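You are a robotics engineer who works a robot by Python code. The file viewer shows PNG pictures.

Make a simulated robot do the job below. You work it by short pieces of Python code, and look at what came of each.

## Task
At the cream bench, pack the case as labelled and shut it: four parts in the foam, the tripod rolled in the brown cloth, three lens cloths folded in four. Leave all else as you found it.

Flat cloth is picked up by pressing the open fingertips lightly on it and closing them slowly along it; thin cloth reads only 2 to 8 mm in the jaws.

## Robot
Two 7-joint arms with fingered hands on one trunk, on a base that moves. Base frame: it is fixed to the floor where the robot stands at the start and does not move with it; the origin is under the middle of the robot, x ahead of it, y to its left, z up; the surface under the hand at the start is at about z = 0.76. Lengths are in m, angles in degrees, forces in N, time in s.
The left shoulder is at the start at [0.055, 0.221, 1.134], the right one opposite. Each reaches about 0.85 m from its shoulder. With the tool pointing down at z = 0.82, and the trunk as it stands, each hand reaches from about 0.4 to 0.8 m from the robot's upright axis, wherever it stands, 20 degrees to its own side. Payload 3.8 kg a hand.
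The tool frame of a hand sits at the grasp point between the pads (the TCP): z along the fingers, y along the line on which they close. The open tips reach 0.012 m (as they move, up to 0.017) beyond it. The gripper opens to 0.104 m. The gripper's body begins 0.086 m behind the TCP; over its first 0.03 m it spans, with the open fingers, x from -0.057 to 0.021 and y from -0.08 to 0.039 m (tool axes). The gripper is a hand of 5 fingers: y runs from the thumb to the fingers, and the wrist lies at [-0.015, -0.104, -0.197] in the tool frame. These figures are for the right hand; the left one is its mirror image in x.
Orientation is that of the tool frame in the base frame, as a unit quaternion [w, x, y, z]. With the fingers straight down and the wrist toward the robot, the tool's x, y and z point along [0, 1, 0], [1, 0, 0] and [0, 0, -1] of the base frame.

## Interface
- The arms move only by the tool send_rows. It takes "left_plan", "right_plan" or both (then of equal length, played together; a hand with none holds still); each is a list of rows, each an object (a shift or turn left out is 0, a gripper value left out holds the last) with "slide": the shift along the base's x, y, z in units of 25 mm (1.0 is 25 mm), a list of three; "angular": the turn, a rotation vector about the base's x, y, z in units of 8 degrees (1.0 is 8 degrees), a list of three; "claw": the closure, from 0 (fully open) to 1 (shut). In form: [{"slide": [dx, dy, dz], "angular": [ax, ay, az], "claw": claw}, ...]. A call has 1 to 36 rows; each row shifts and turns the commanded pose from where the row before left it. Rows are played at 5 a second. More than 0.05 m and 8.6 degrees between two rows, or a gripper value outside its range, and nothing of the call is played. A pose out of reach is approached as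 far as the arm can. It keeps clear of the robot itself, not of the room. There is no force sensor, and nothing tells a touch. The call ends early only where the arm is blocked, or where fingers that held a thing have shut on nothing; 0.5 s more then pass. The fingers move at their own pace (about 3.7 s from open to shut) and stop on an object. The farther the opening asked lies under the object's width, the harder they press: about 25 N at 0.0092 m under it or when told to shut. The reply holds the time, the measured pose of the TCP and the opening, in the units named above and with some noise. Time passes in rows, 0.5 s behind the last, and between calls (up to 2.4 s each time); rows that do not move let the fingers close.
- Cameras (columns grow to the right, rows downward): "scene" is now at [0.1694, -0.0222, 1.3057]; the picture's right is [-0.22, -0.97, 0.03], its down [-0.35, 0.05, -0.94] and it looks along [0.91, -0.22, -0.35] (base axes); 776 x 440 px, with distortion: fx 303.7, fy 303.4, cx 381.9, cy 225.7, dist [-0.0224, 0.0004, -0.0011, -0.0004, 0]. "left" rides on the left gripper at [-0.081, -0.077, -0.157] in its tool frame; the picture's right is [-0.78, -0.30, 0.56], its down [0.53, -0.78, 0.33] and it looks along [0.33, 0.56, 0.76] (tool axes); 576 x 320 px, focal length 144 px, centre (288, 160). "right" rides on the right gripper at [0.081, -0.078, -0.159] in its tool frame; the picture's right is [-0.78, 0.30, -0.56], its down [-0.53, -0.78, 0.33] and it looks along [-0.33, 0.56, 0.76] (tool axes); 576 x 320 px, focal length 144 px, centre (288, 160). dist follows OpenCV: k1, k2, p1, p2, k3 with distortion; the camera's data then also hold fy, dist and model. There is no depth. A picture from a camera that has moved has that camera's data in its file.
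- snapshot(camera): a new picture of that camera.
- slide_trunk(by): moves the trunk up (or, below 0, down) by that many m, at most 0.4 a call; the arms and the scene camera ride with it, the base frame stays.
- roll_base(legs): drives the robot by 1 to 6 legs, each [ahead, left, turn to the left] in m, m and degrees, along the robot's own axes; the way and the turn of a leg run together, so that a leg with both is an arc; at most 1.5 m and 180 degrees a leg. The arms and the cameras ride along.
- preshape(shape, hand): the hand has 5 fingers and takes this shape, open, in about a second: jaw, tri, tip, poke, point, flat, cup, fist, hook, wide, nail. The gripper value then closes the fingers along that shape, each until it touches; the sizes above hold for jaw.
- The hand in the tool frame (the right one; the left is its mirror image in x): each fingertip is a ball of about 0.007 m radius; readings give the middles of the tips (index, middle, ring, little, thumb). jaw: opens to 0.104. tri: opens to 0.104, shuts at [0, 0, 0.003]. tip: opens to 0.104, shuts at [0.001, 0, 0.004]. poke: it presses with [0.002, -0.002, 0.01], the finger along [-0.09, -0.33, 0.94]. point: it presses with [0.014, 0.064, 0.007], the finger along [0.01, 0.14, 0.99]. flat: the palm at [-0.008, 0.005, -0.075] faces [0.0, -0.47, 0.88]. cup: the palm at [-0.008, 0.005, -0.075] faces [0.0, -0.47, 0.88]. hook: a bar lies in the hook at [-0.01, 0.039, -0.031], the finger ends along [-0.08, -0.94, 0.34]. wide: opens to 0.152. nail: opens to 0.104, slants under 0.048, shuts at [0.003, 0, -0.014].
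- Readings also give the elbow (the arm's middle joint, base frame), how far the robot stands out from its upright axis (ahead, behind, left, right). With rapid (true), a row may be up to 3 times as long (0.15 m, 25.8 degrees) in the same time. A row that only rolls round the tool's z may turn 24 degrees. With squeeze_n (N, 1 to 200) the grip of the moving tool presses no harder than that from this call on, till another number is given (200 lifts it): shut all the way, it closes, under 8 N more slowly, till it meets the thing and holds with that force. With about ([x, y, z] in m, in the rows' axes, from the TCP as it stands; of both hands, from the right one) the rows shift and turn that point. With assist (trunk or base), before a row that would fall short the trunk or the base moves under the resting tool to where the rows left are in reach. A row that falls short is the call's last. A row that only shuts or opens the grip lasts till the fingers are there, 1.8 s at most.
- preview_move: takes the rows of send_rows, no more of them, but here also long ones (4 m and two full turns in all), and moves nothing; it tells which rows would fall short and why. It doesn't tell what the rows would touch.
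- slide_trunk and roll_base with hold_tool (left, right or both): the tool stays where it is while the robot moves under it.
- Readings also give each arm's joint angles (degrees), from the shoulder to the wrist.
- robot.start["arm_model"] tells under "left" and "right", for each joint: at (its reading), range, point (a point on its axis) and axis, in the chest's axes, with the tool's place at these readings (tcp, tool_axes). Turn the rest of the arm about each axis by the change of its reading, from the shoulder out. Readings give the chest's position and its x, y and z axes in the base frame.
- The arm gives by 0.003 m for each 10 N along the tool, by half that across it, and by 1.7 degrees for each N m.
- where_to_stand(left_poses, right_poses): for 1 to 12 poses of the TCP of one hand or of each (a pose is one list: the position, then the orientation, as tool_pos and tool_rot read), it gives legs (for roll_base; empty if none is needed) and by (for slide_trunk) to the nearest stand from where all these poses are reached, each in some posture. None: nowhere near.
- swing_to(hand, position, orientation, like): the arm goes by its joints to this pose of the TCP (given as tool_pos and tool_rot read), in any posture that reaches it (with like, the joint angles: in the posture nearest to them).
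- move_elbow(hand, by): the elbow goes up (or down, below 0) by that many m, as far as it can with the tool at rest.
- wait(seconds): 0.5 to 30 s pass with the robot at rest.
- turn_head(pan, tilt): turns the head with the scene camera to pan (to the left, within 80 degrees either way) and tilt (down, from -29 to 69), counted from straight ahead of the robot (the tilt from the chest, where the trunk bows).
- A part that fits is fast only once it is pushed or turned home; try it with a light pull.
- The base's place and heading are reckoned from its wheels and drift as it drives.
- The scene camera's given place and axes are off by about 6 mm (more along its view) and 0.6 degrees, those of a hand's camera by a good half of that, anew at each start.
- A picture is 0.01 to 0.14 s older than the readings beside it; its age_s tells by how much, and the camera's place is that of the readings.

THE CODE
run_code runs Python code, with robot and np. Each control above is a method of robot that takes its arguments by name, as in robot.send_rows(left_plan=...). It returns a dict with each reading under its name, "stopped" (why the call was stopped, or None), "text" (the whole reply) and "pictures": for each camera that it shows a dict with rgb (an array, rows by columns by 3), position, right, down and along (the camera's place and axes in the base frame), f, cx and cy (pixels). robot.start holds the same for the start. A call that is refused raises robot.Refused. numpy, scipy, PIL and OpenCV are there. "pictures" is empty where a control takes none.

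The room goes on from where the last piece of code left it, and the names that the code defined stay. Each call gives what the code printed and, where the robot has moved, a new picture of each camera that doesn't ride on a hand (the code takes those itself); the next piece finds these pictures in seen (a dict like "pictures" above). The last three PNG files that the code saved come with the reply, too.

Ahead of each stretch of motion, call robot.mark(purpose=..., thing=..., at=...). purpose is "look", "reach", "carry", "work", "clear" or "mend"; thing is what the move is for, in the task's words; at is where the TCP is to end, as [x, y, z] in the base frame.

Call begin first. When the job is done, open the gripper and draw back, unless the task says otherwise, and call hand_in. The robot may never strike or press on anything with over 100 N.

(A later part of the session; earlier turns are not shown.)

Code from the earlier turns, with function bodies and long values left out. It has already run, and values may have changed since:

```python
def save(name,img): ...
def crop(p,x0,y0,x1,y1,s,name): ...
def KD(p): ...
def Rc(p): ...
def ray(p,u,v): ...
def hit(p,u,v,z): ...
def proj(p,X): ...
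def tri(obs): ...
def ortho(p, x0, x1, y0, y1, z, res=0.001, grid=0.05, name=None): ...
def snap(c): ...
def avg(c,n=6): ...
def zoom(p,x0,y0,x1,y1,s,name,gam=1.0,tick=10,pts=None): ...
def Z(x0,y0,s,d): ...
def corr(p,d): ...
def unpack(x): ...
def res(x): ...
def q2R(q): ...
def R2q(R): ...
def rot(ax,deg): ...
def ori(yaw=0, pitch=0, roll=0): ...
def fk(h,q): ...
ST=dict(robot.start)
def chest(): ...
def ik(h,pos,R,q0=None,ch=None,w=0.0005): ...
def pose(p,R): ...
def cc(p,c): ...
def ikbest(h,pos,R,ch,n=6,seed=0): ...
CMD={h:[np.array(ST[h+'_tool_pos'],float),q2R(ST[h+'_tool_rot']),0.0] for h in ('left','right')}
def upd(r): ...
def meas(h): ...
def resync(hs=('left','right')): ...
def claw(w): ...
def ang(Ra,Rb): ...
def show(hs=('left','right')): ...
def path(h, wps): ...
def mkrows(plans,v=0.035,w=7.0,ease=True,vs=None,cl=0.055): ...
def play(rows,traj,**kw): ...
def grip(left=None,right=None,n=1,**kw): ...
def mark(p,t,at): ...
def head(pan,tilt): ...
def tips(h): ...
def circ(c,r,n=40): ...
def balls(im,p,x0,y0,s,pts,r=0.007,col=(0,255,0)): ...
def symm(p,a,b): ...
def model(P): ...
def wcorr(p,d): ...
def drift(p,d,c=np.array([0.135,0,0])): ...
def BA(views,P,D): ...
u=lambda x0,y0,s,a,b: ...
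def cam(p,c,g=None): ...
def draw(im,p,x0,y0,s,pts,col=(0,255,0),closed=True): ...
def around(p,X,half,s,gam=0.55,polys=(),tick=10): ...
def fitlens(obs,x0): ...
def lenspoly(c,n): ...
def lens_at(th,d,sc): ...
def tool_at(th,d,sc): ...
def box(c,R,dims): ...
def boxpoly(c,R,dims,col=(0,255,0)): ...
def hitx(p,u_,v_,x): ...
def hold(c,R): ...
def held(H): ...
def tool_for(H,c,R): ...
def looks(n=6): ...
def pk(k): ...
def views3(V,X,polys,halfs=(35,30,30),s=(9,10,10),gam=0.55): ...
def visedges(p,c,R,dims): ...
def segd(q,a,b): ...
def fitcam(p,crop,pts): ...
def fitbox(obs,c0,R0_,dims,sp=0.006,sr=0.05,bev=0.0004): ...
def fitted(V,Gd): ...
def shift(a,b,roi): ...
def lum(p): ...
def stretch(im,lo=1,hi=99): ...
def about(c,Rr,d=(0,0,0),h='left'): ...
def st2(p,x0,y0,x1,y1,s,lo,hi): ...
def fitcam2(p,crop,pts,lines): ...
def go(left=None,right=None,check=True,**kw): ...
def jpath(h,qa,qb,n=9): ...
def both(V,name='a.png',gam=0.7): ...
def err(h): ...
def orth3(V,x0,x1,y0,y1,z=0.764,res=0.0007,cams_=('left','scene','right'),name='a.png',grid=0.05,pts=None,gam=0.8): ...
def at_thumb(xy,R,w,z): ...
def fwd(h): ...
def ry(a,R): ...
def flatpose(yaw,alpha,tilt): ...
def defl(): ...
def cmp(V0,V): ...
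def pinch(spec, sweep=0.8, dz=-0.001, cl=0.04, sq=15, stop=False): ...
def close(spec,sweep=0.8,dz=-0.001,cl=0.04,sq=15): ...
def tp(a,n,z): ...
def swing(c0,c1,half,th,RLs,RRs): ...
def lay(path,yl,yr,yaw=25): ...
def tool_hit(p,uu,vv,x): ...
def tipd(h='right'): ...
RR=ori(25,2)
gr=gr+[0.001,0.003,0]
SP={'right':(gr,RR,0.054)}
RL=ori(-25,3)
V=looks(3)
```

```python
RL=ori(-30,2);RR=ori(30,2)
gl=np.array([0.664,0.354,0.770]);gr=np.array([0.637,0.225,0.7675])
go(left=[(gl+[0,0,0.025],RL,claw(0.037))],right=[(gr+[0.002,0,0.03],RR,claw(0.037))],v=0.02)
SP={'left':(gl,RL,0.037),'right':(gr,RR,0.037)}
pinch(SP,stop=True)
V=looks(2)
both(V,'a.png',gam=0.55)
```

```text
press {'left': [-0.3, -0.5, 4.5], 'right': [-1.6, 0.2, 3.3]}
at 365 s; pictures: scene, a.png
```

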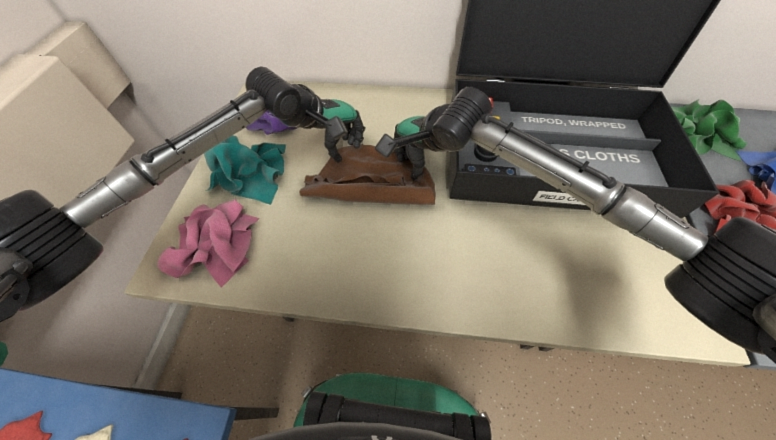

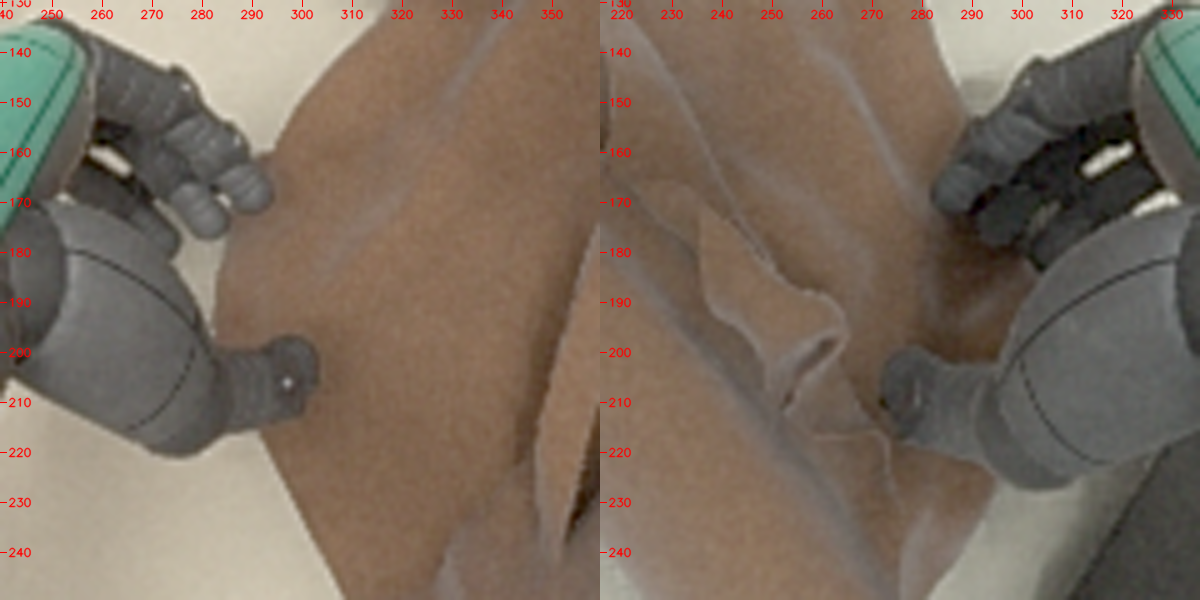

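```python
gl2=gl+[-0.008,-0.005,0]
go(left=[(gl+[-0.002,-0.001,0.009],RL,claw(0.037)),(gl2+[0,0,0.008],RL,claw(0.037)),(gl2,RL,claw(0.037))],v=0.008,ease=False)
SP={'left':(gl2,RL,0.037),'right':(gr,RR,0.037)}
close(SP,sweep=-0.4)
print(ST['left_fingertips'],ST['right_fingertips'])
mark('work','brown cloth round the tripod',[0.54,0.22,0.80])
go(left=[(CMD['left'][0]+[-0.01,0.004,0.03],RL,1.0)],right=[(CMD['right'][0]+[-0.008,-0.002,0.025],RR,1.0)],v=0.012)
show(['left','right'])
V=looks(2)
both(V,'a.png',gam=0.55)
zoom(V['scene'],290,120,450,240,6,'b.png',gam=0.55)
```

```text
t 370.3 stopped None
left [0.6503 0.3514 0.7733] err [ 0.7 -1.3  4.3] ang 0.5 open 0.0062 q [51.8, 42.5, -53.5, 91.5, 51.3, -52.0, 9.4] elb [0.2851, 0.6011, 0.9748]
right [0.63   0.2223 0.7687] err [-0.6  1.   2.2] ang 0.3 open 0.007 q [61.3, 23.2, -69.5, 87.2, 35.4, -57.2, 33.0] elb [0.3441, -0.1099, 0.9709]
[[-0.0065, 0.0097, 0.003], [0.0115, 0.008, 0.0017], [0.0268, 0.0066, 0.0011], [0.0419, 0.0082, -0.0129], [-0.0012, 0.0038, -0.0014]] [[0.0061, 0.0098, 0.003], [-0.011, 0.0085, 0.002], [-0.0279, 0.0072, -0.0001], [-0.0427, 0.0078, -0.0114], [0.0007, -0.0009, 0.0007]]
t 371.5 stopped None
left [0.6401 0.3562 0.7999] err [ 0.5 -0.5  0.9] ang 0.2 open 0.0062 q [52.3, 45.4, -52.0, 96.7, 52.4, -55.7, 11.1] elb [0.28, 0.6129, 0.985]
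right [0.6219 0.2198 0.7919] err [-0.7  0.5  0.4] ang 0.2 open 0.0066 q [62.1, 24.9, -68.3, 92.0, 36.3, -60.9, 33.9] elb [0.344, -0.1191, 0.9761]
at 372 s; pictures: scene, a.png, b.png
```

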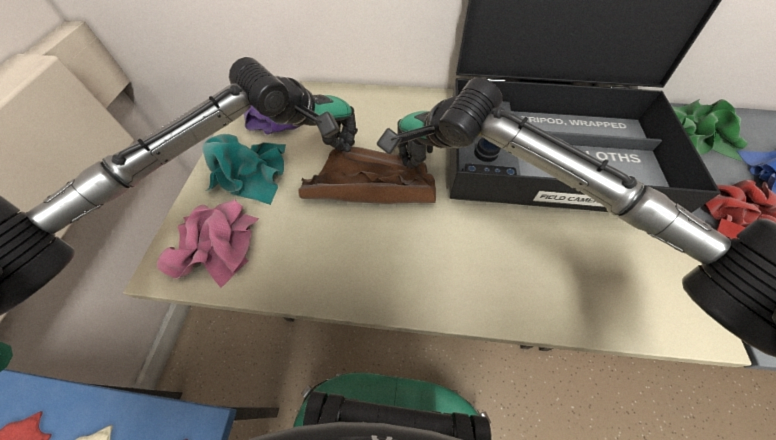

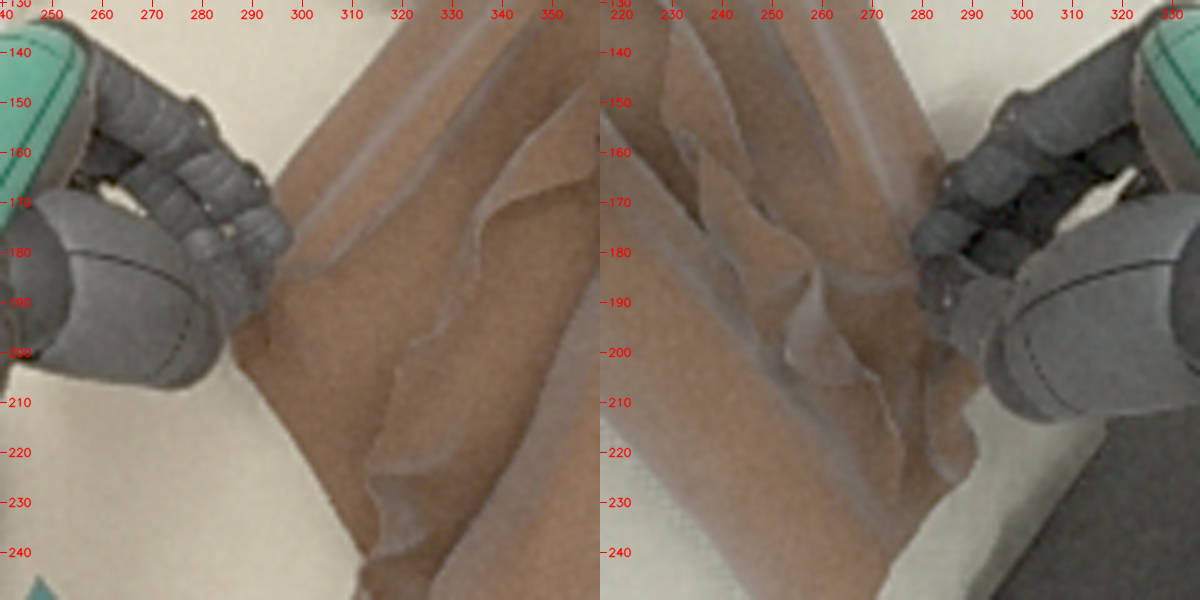

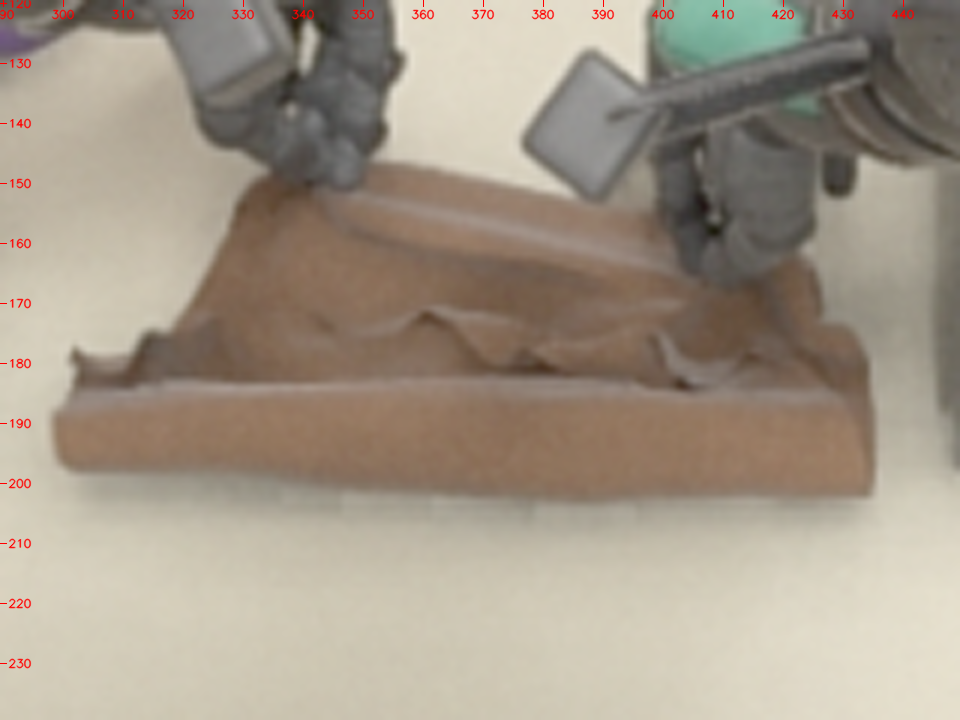

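```python
go(left=[([0.602,0.360,0.826],ori(-30,8),1.0),([0.560,0.362,0.826],ori(-30,18),1.0),([0.524,0.362,0.800],ori(-30,28),1.0)],
   right=[([0.598,0.221,0.812],ori(30,8),1.0),([0.566,0.222,0.818],ori(30,18),1.0),([0.537,0.222,0.804],ori(30,28),1.0)],v=0.013)
show(['left','right'])
V=looks(2)
save('a.png',np.hstack([zoom(V['left'],240,100,400,250,5,None,gam=0.5),zoom(V['right'],180,100,340,250,5,None,gam=0.5)]))
zoom(V['scene'],280,130,460,250,6,'b.png',gam=0.55)
```

```text
t 374.4 stopped None
left [0.5239 0.3623 0.8001] err [-0.1  0.3  0.1] ang 0.2 open 0.0062 q [6.9, 67.0, -32.1, 126.7, 4.9, -21.5, 50.9] elb [0.1348, 0.6831, 1.0041]
right [0.5361 0.2222 0.8044] err [-0.9  0.2  0.4] ang 0.1 open 0.007 q [41.1, 39.6, -68.9, 120.0, -8.4, -48.5, 60.2] elb [0.2549, -0.1859, 0.933]
at 374 s; pictures: scene, a.png, b.png
```

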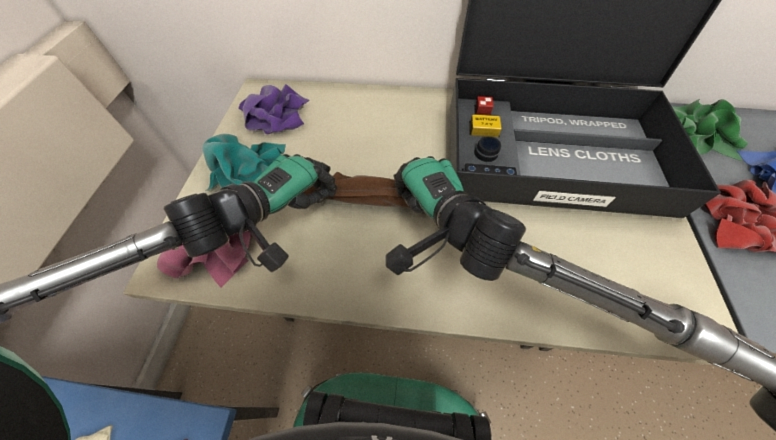

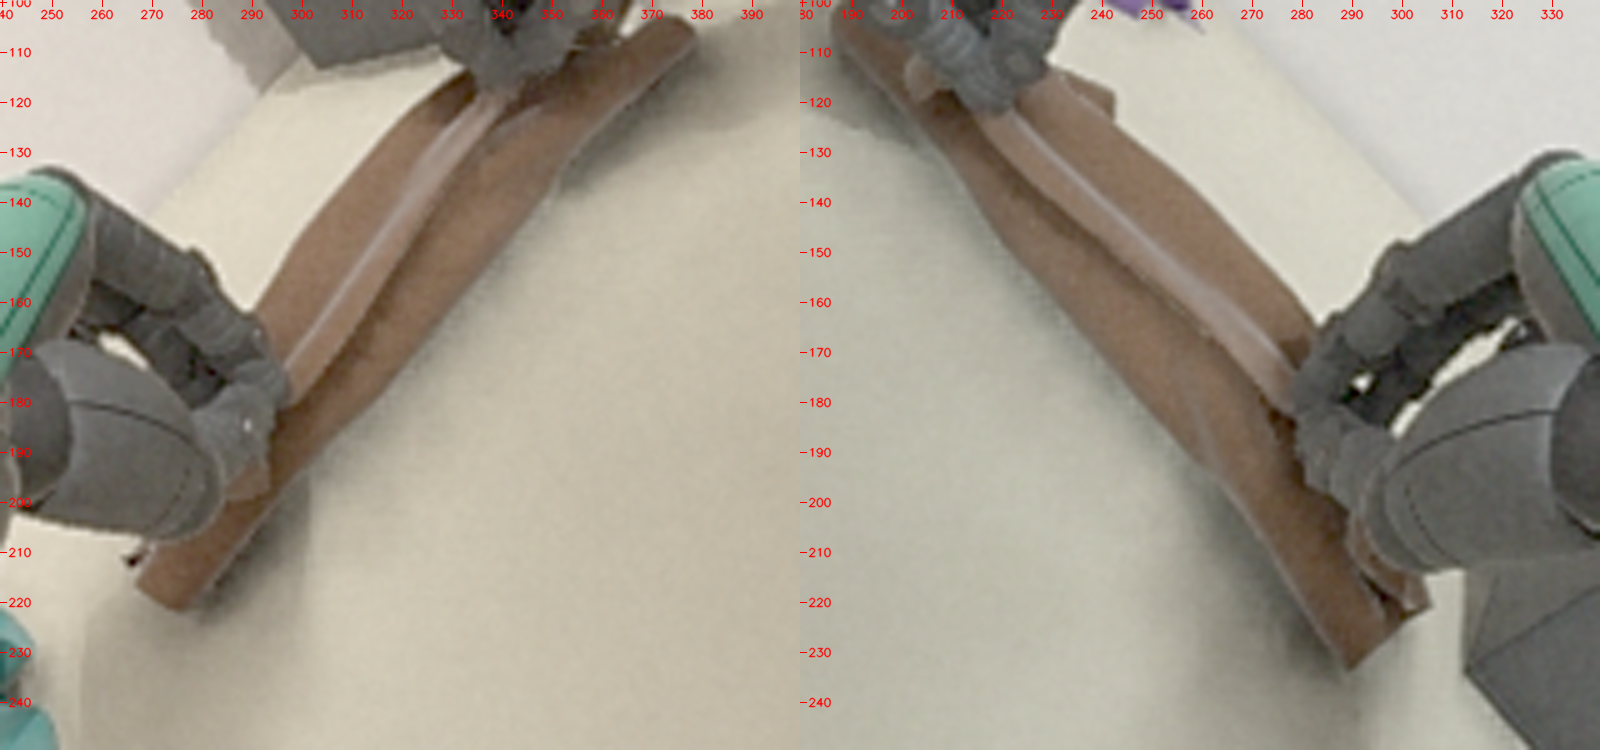

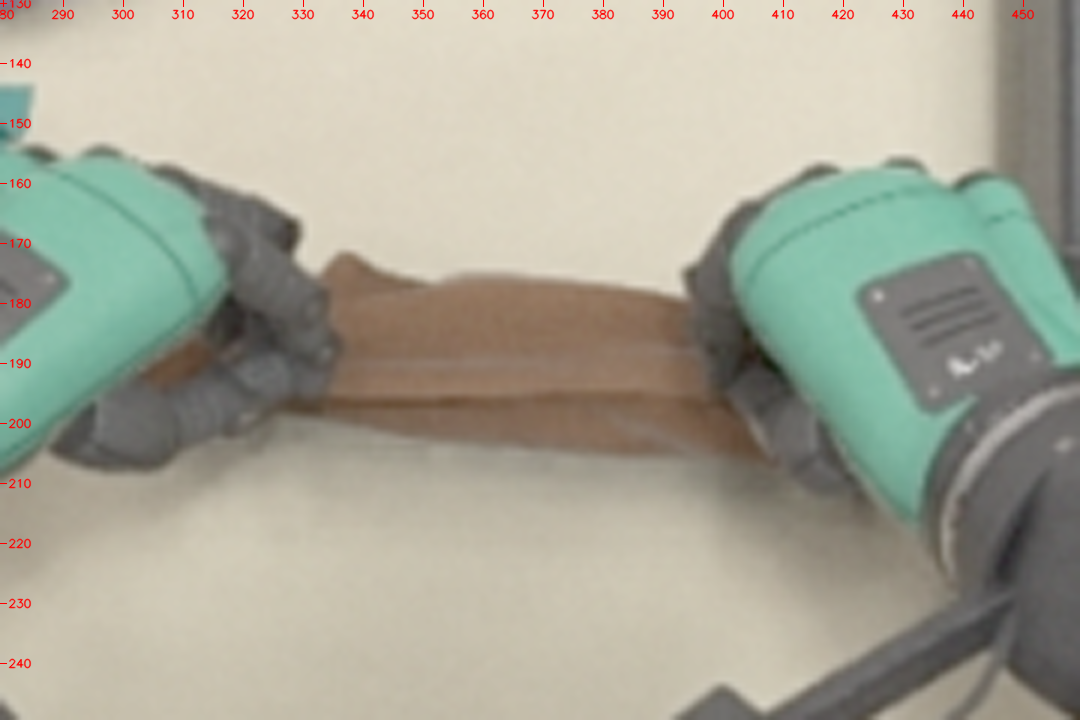

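```python
go(left=[([0.519,0.362,0.791],ori(-30,30),1.0)],right=[([0.531,0.222,0.795],ori(30,30),1.0)],v=0.006)
mark('clear','brown cloth',[0.535,0.20,0.85])
go(left=[([0.510,0.367,0.792],ori(-30,28),claw(0.026))],right=[([0.522,0.217,0.796],ori(30,28),claw(0.026))],cl=0.08,ease=False)
go(left=[([0.508,0.372,0.825],ori(-30,20),claw(0.035)),([0.54,0.40,0.85],ori(-30,4),claw(0.046))],right=[([0.518,0.213,0.828],ori(30,20),claw(0.035)),([0.545,0.195,0.85],ori(30,4),claw(0.046))],v=0.02)
show(['left','right'])
V=looks(3)
orth3(V,0.48,0.64,0.14,0.46,z=0.78,res=0.0006,name='c.png',gam=0.55)
save('a.png',np.hstack([zoom(V['left'],260,60,420,240,5,None,gam=0.5),zoom(V['right'],160,60,320,240,5,None,gam=0.5)]))
zoom(V['scene'],280,140,460,230,7,'b.png',gam=0.55)
```

```text
t 378.0 stopped None
left [0.5405 0.3997 0.8501] err [ 0.5 -0.3  0.1] ang 0.2 open 0.0433 q [38.6, 68.6, -41.1, 123.4, 56.7, -53.3, 19.5] elb [0.195, 0.6849, 1.0368]
right [0.5447 0.1956 0.8503] err [-0.3  0.6  0.3] ang 0.2 open 0.0449 q [59.0, 36.4, -64.9, 117.1, 34.3, -71.2, 42.3] elb [0.3168, -0.1731, 0.9819]
at 378 s; pictures: scene, c.png, a.png, b.png
```

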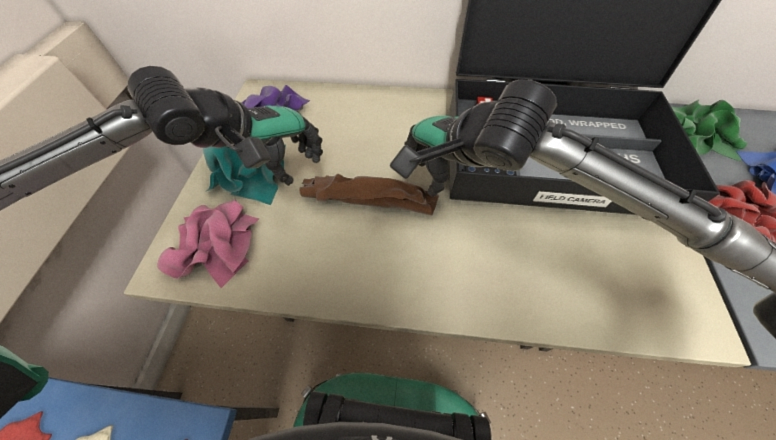

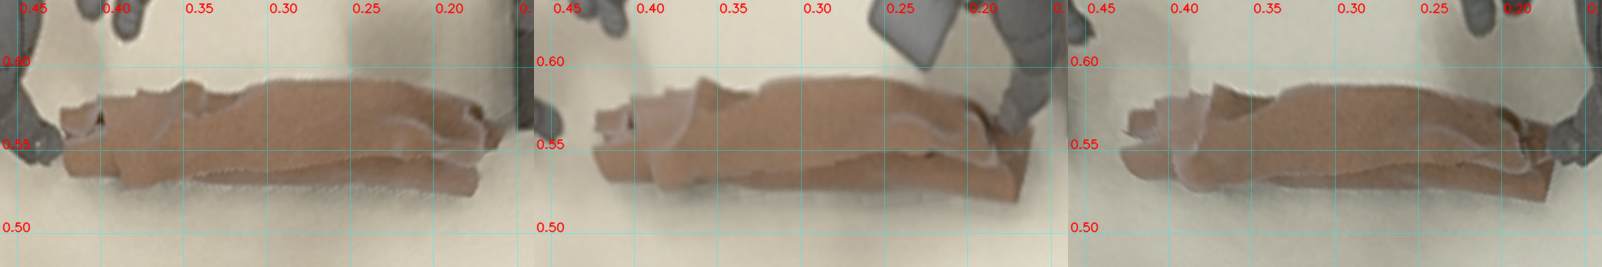

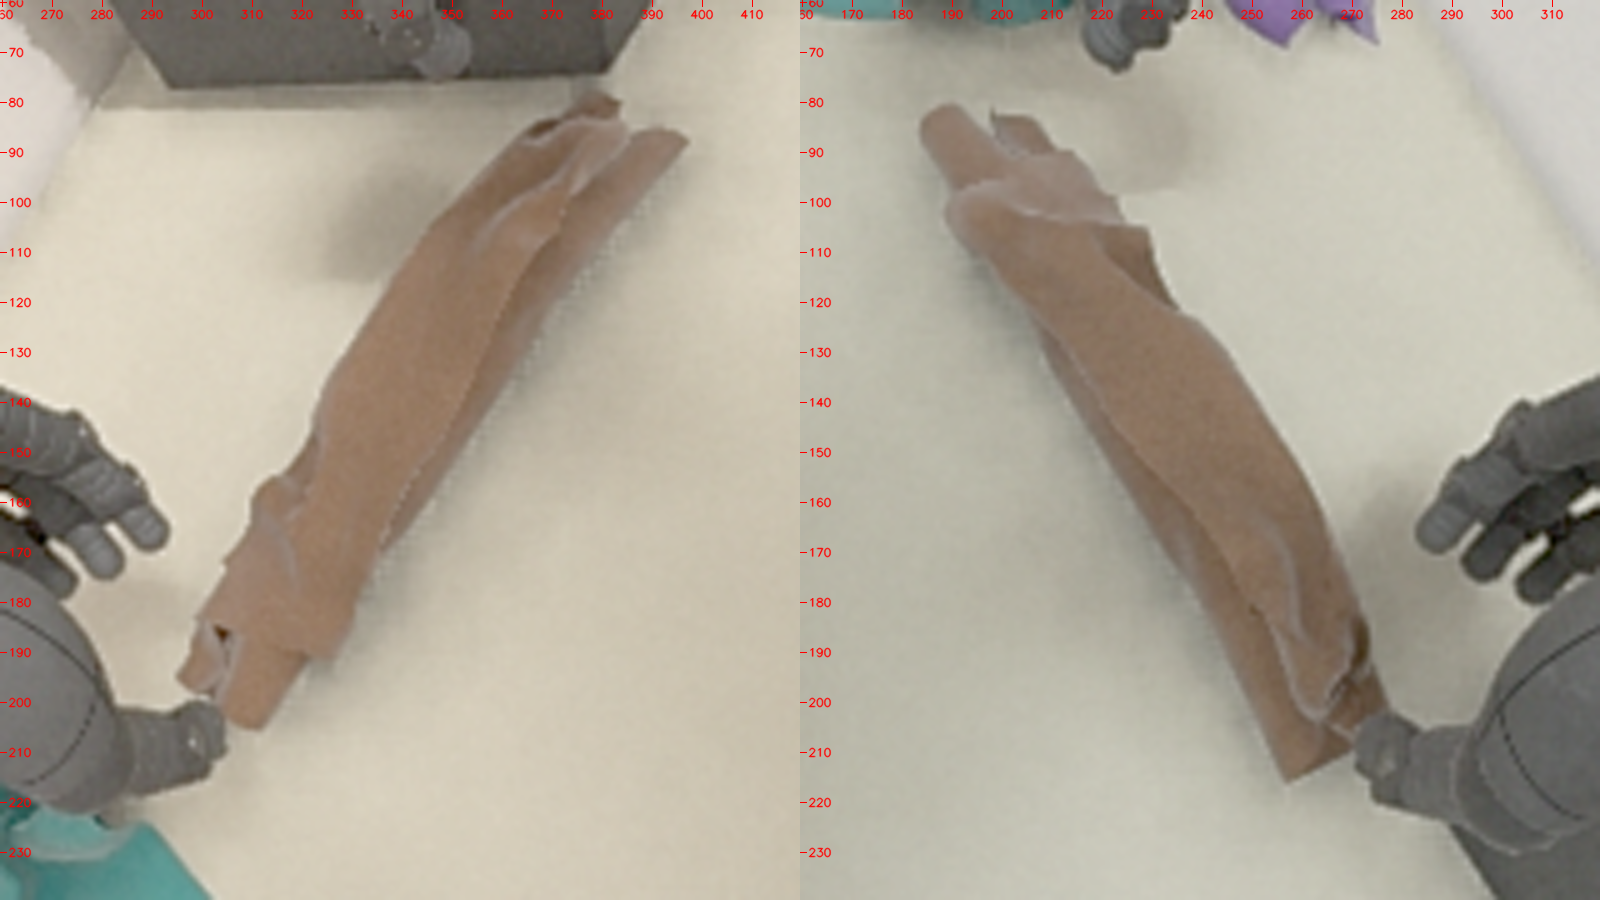

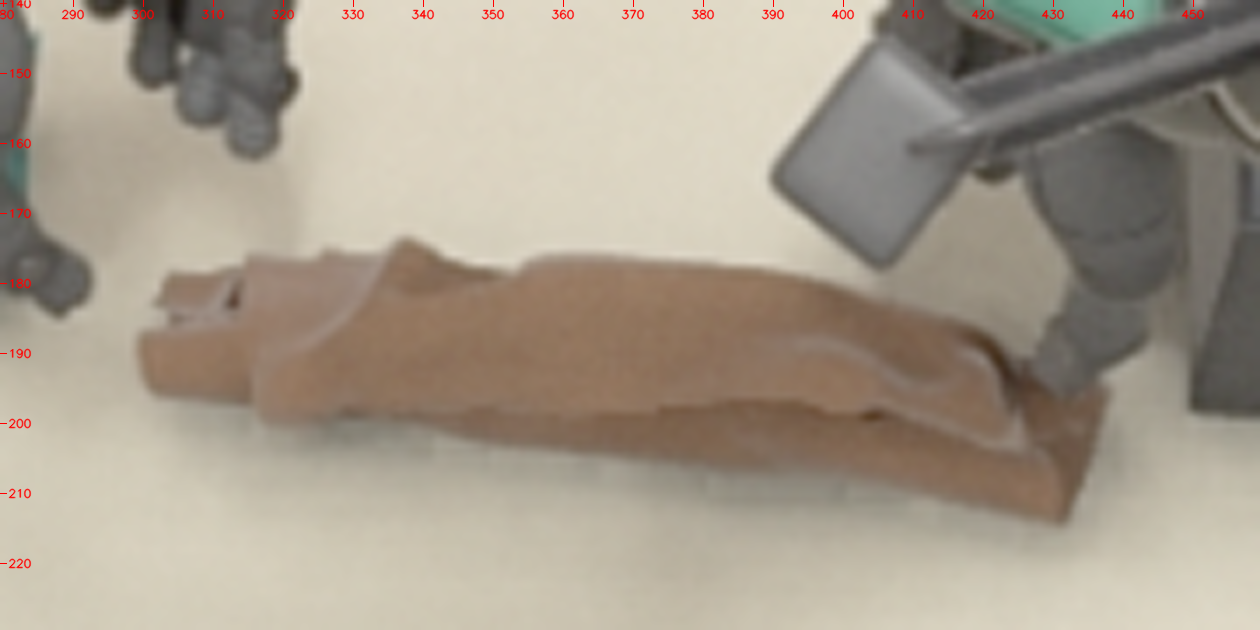

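```python
ps_=cam(V['scene'],'scene','h2');pl_=cam(V['left'],'left');pr_=cam(V['right'],'right')
for nm,o in {'hem corner L':[(ps_,337.5,174),(pl_,311,157),(pr_,229,105)],'hem mid L':[(ps_,356,176.5),(pl_,325,135),(pr_,238,123)],'crease L':[(ps_,317,199.5),(pl_,327,190),(pr_,189,101)],
  'tube L near':[(ps_,302,196),(pl_,311,205),(pr_,184,85)],'tube L far':[(ps_,303,179),(pl_,295,195),(pr_,199,82)],'tube R near':[(ps_,431.5,214),(pl_,397,87.5),(pr_,257.5,215.5)],'tube R far':[(ps_,438,196),(pl_,379,78)],'crease R':[(ps_,425,203),(pl_,384.5,85),(pr_,264,203)],'lip R':[(ps_,417,189),(pl_,365,87),(pr_,270,184)]}.items():
    X,r=tri(o);print(nm,np.round(X,4),np.round(np.abs(r).max(),1))
# silhouettes at mid
def sil(p,uv,y):
    o=p['position'];d=hit(p,*uv,0.7)-o;return o,d
for p,uv in((ps_,(375,177.3)),(pl_,(337,117)),(pr_,(252,142))):
    print([np.round(hit(p,*uv,z),4).tolist() for z in(0.78,0.80,0.81)])
for p,uv in((ps_,(375,198)),(pl_,(352,134)),(pr_,(226,148))):
    print([np.round(hit(p,*uv,z),4).tolist() for z in(0.78,0.80,0.81)])
```

```text
hem corner L [0.5668 0.3495 0.8118] 0.6
hem mid L [0.5557 0.3104 0.8239] 1.7
crease L [0.5229 0.3816 0.7878] 0.8
tube L near [0.5343 0.4172 0.7801] 1.5
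tube L far [0.5631 0.4199 0.7892] 2.8
tube R near [0.5248 0.1713 0.7725] 1.1
tube R far [0.5593 0.161  0.7829] 0.1
crease R [0.5357 0.1845 0.7916] 1.0
lip R [0.5551 0.2028 0.8059] 1.3
[[0.5925, 0.2841, 0.78], [0.5757, 0.2808, 0.8], [0.5673, 0.2792, 0.81]]
[[0.5925, 0.2507, 0.78], [0.5774, 0.2617, 0.8], [0.5698, 0.2672, 0.81]]
[[0.5882, 0.2878, 0.78], [0.5737, 0.2816, 0.8], [0.5664, 0.2785, 0.81]]
[[0.5429, 0.2768, 0.78], [0.5282, 0.2739, 0.8], [0.5209, 0.2724, 0.81]]
[[0.5448, 0.2758, 0.78], [0.5339, 0.2846, 0.8], [0.5285, 0.289, 0.81]]
[[0.5373, 0.294, 0.78], [0.5274, 0.2872, 0.8], [0.5224, 0.2838, 0.81]]
at 378 s; pictures: none, as the robot has not moved
```

```python
RL=ori(-28,0);RR=ori(28,0);c=claw(0.06)
path=[(0.556,0.840),(0.553,0.816),(0.512,0.816),(0.487,0.805),(0.474,0.790)]
mark('work','brown cloth round the tripod',[0.474,0.215,0.79])
go(left=[([x,0.355,z+0.002],RL,c) for x,z in path],right=[([x,0.215,z-0.002],RR,c) for x,z in path],vs=[0.02,0.012,0.012,0.012,0.010])
V=looks(2)
save('a.png',np.hstack([zoom(V['left'],240,80,400,230,5,None,gam=0.5),zoom(V['right'],180,80,340,230,5,None,gam=0.5)]))
```

```text
Traceback (most recent call last):
  File "code165", line 4, in <module>
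    go(left=[([x,0.355,z+0.002],RL,c) for x,z in path],right=[([x,0.215,z-0.002],RR,c) for x,z in path],vs=[0.02,0.012,0.012,0.012,0.010])
    ~~^^^^^^^^^^^^^^^^^^^^^^^^^^^^^^^^^^^^^^^^^^^^^^^^^^^^^^^^^^^^^^^^^^^^^^^^^^^^^^^^^^^^^^^^^^^^^^^^^^^^^^^^^^^^^^^^^^^^^^^^^^^^^^^^^^^^
  File "code57", line 7, in go
    r=_go(left,right,**{**{k:v for k,v in kw.items() if k in('v','w','ease','vs','cl')},'pv':True})
  File "code14", line 63, in go
    rows,traj=mkrows(plans,v,w,ease,vs,cl)
              ~~~~~~^^^^^^^^^^^^^^^^^^^^^^
  File "code14", line 27, in mkrows
    kn={h:path(h,wp) for h,wp in plans.items()}
          ~~~~^^^^^^
TypeError: 'list' object is not callable
at 378 s; pictures: none, as the robot has not moved
```

```python
import linecache
src=''.join(linecache.getlines('code14'))
i0=src.index('def path(');i1=src.index('def mkrows');exec(src[i0:i1],globals())
pth=[(0.556,0.840),(0.553,0.816),(0.512,0.816),(0.487,0.805),(0.474,0.790)]
mark('work','brown cloth round the tripod',[0.474,0.215,0.79])
go(left=[([x,0.355,z+0.002],RL,c) for x,z in pth],right=[([x,0.215,z-0.002],RR,c) for x,z in pth],vs=[0.02,0.012,0.012,0.012,0.010])
V=looks(2)
save('a.png',np.hstack([zoom(V['left'],240,80,400,230,5,None,gam=0.5),zoom(V['right'],180,80,340,230,5,None,gam=0.5)]))
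```

```text
at 381 s; pictures: scene, a.png
```

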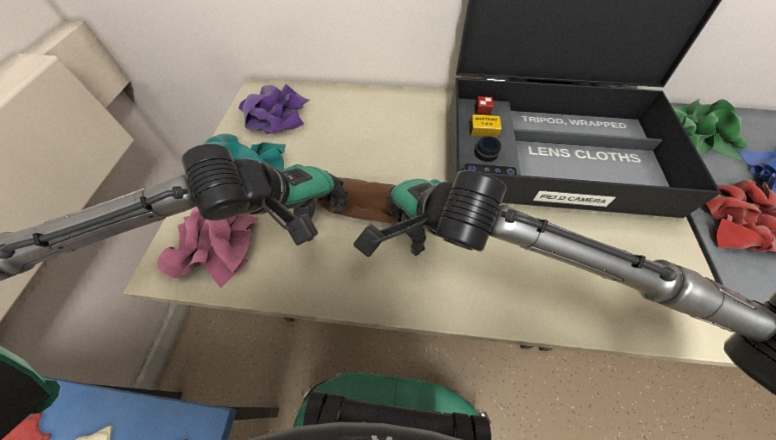

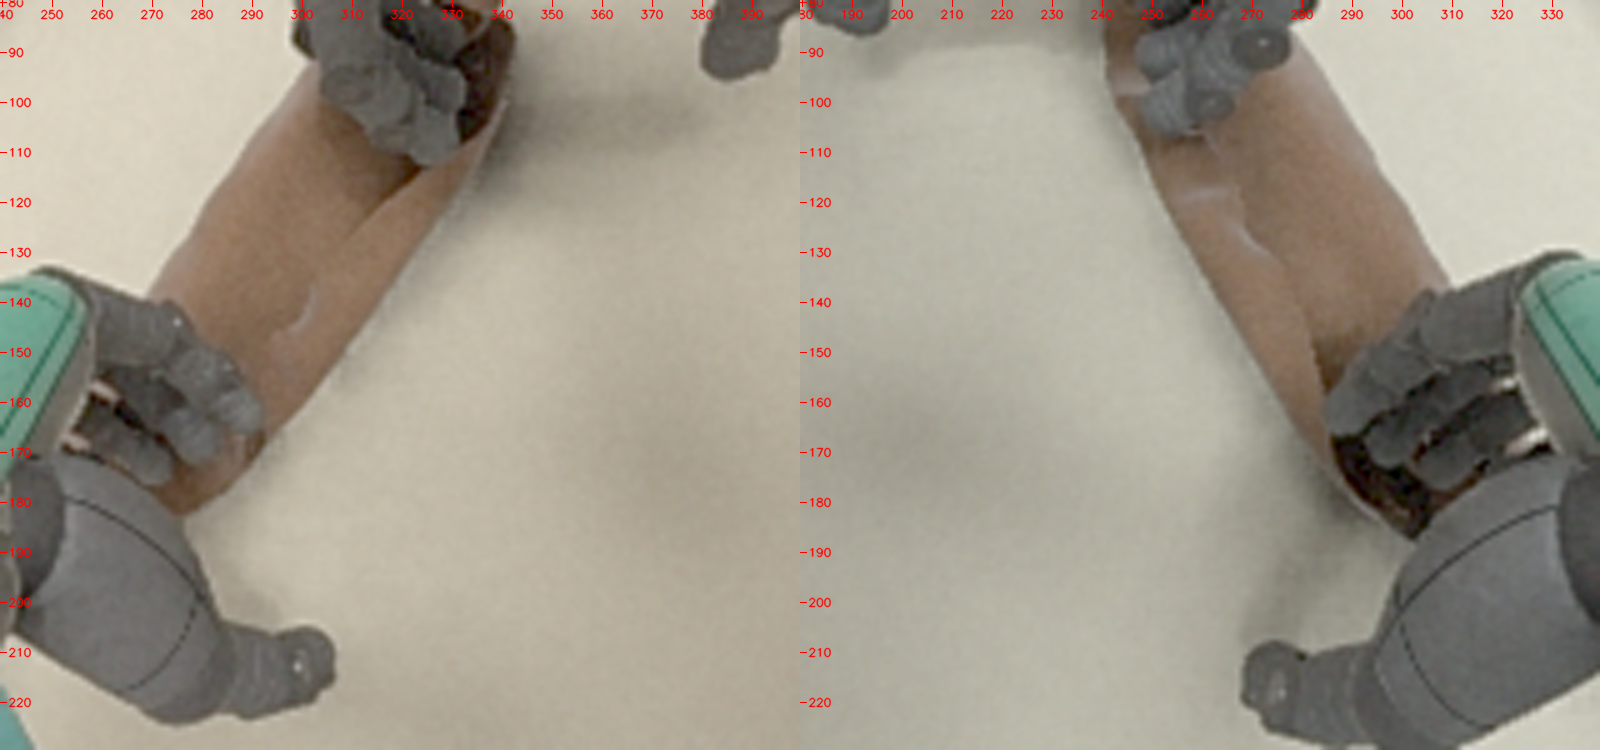

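```python
mark('reach','ends of the roll',[0.53,0.185,0.84])
go(left=[([0.456,0.355,0.786],RL,c),([0.455,0.365,0.825],RL,c),([0.515,0.415,0.845],ori(-25,2),claw(0.07))],right=[([0.456,0.215,0.782],RR,c),([0.455,0.21,0.822],RR,c),([0.51,0.18,0.845],ori(25,2),claw(0.07))],vs=[0.01,0.02,0.025])
show(['left','right'])
V=looks(3)
orth3(V,0.44,0.62,0.13,0.46,z=0.775,res=0.0006,name='c.png',gam=0.55)
save('a.png',np.hstack([zoom(V['left'],250,60,410,240,5,None,gam=0.5),zoom(V['right'],170,60,330,240,5,None,gam=0.5)]))
zoom(V['scene'],280,150,460,240,7,'b.png',gam=0.55)
```

```text
t 383.5 stopped None
left [0.5152 0.4153 0.8449] err [ 0.2  0.3 -0.1] ang 0.3 open 0.0706 q [35.7, 74.6, -40.8, 128.3, 54.2, -52.8, 28.0] elb [0.178, 0.6971, 1.0581]
right [0.5089 0.1798 0.8455] err [-1.1 -0.2  0.5] ang 0.3 open 0.0698 q [55.8, 39.3, -64.8, 124.6, 30.9, -77.2, 49.3] elb [0.303, -0.1849, 0.976]
at 384 s; pictures: scene, c.png, a.png, b.png
```

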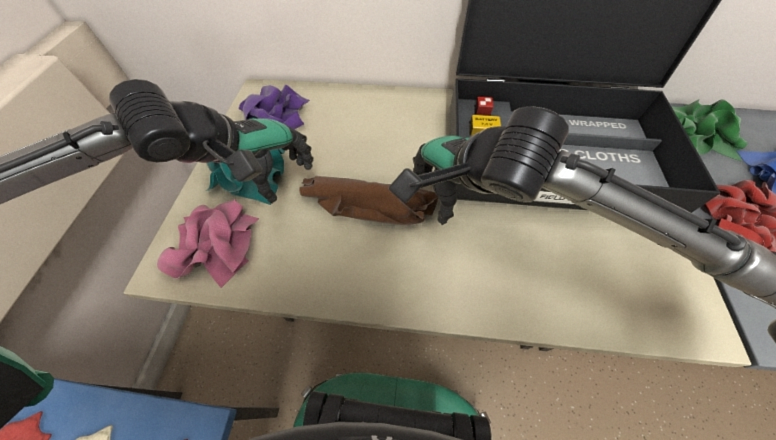

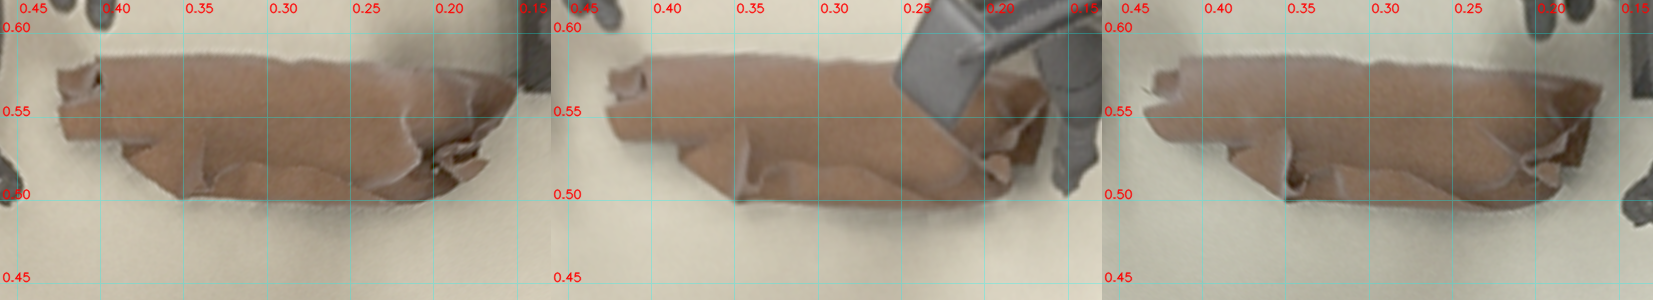

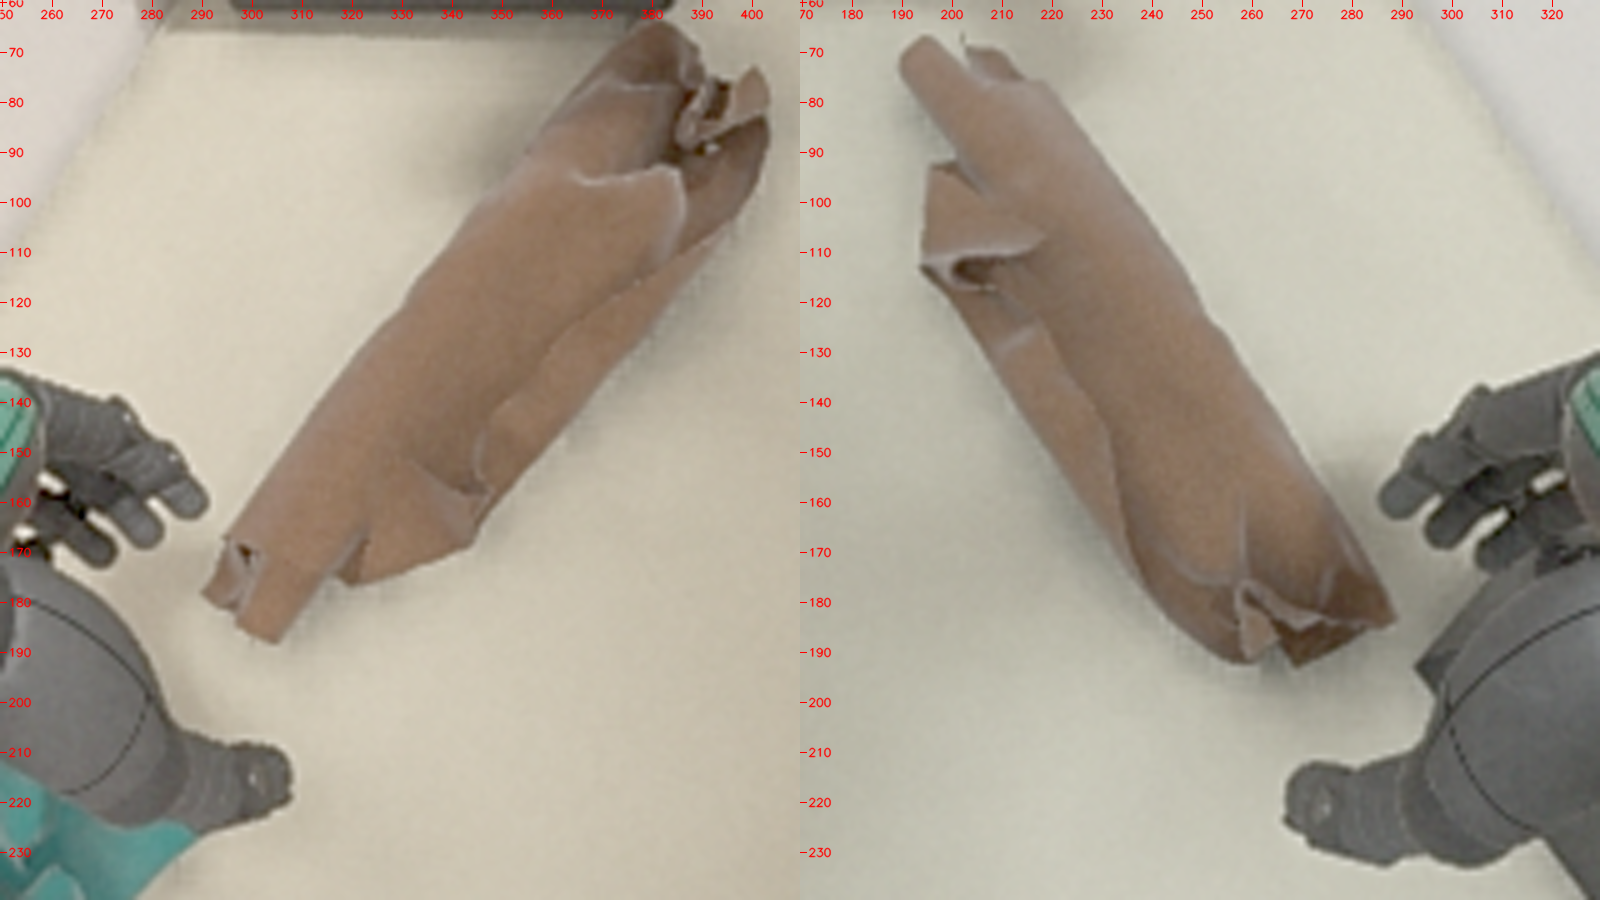

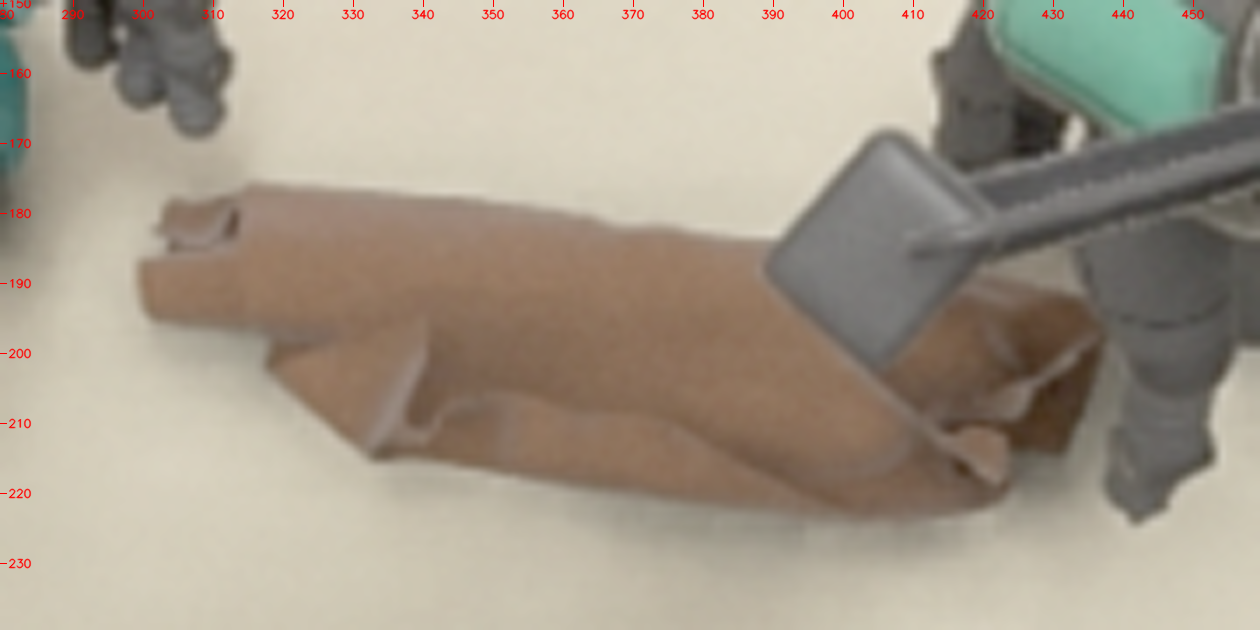

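```python
RL=ori(-20,2);RR=ori(22,2)
gl=np.array([0.556,0.394,0.771]);gr=np.array([0.541,0.193,0.7685])
go(left=[(gl+[-0.004,0.002,0.045],RL,claw(0.066)),(gl,RL,claw(0.066))],right=[(gr+[-0.003,0,0.048],RR,claw(0.082)),(gr,RR,claw(0.082))],vs=[0.02,0.012])
show(['left','right'])
V=looks(2)
save('a.png',np.hstack([zoom(V['left'],240,110,400,250,5,None,gam=0.5),zoom(V['right'],200,110,360,250,5,None,gam=0.5)]))
```

```text
t 385.6 stopped None
left [0.5563 0.3937 0.7741] err [ 0.3 -0.3  3.1] ang 0.3 open 0.0679 q [35.3, 58.6, -46.3, 115.5, 39.3, -54.3, 31.3] elb [0.2078, 0.659, 0.9901]
right [0.5397 0.1933 0.7703] err [-1.3  0.3  1.8] ang 0.3 open 0.0827 q [52.4, 33.5, -69.6, 110.9, 22.7, -69.0, 50.8] elb [0.3018, -0.1591, 0.9529]
at 386 s; pictures: scene, a.png
```

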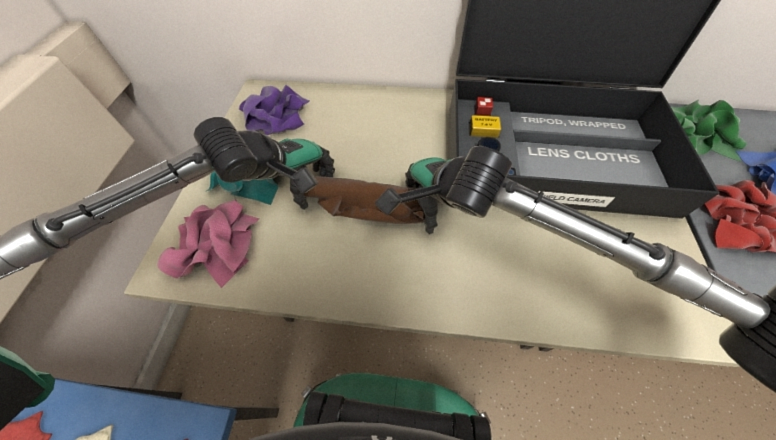

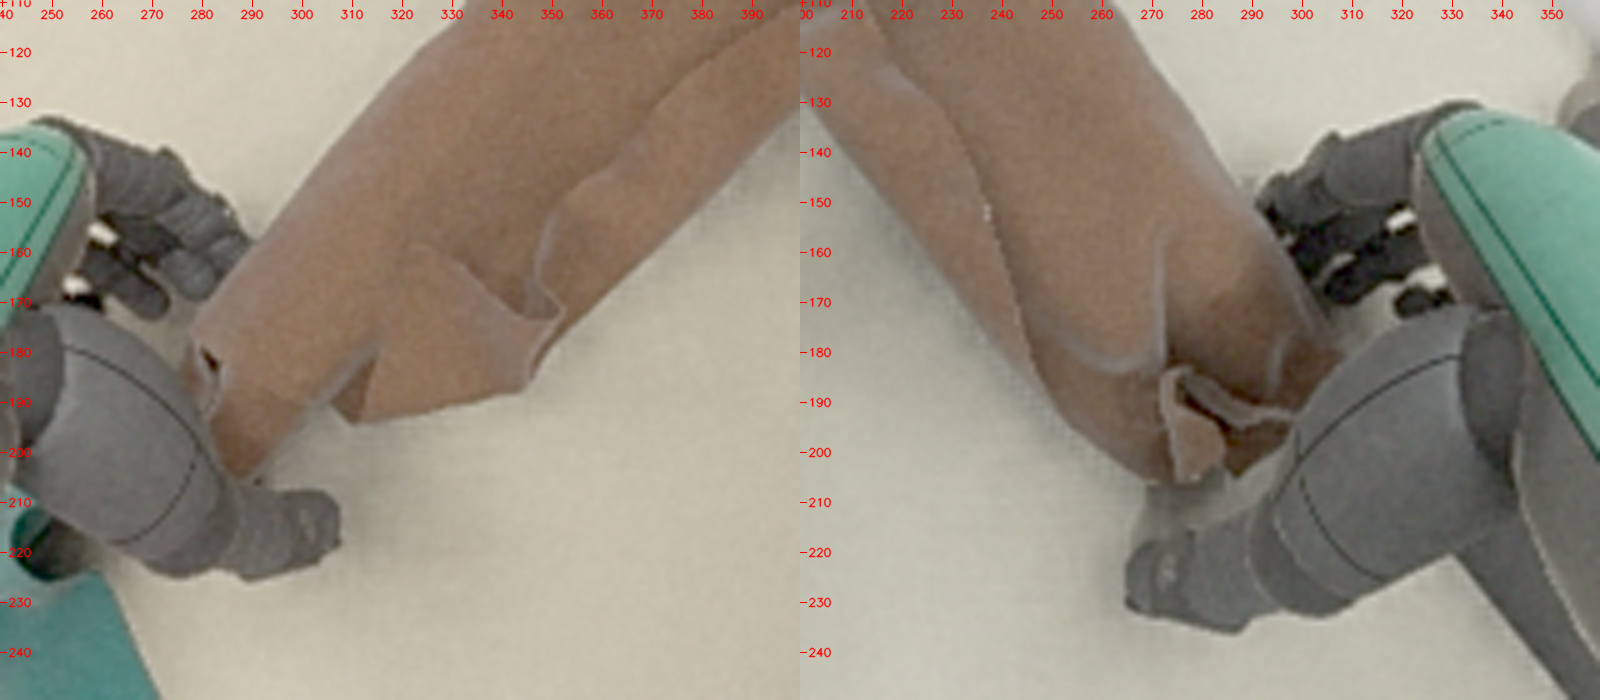

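```python
go(left=[(gl+[0,0,0.001],RL,1.0)],right=[(gr+[0.005,0.002,0],RR,1.0)],cl=0.055,ease=False,squeeze_n=15)
grip(left=1.0,right=1.0,squeeze_n=15)
show(['left','right']);print(tipd('left'),tipd('right'))
mark('carry','tripod rolled in the brown cloth',[0.775,-0.225,0.80])
go(left=[(CMD['left'][0]+[0,0,0.035],RL,1.0)],right=[(CMD['right'][0]+[0,0,0.035],RR,1.0)],v=0.008)
show(['left','right']);print(tipd('left'),tipd('right'))
V=looks(2)
save('a.png',np.hstack([zoom(V['left'],250,70,410,240,5,None,gam=0.5),zoom(V['right'],170,70,330,240,5,None,gam=0.5)]))
zoom(V['scene'],280,150,460,240,7,'b.png',gam=0.55)
```

```text
t 396.4 stopped None
left [0.5562 0.3943 0.7729] err [0.2 0.3 0.9] ang 0.2 open 0.009 q [35.0, 58.8, -46.2, 115.7, 39.0, -54.0, 31.6] elb [0.2069, 0.6601, 0.9899]
right [0.5439 0.1948 0.7689] err [-2.1 -0.2  0.4] ang 0.2 open 0.0097 q [52.6, 33.0, -69.6, 110.1, 22.6, -68.6, 50.6] elb [0.3041, -0.1571, 0.9532]
[0.0151 0.0133 0.01   0.009 ] [0.0128 0.0099 0.0083 0.0097]
t 398.0 stopped None
left [0.5561 0.3942 0.8075] err [0.1 0.2 0.5] ang 0.1 open 0.009 q [37.4, 60.4, -44.1, 119.0, 42.7, -58.1, 31.4] elb [0.2101, 0.665, 1.0011]
right [0.5446 0.1947 0.803 ] err [-1.4 -0.3 -0.5] ang 0.2 open 0.0078 q [54.8, 33.2, -67.3, 113.1, 25.9, -73.1, 49.6] elb [0.3111, -0.158, 0.9609]
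[0.0151 0.0133 0.01   0.009 ] [0.0128 0.0099 0.0069 0.0078]
at 398 s; pictures: scene, a.png, b.png
```

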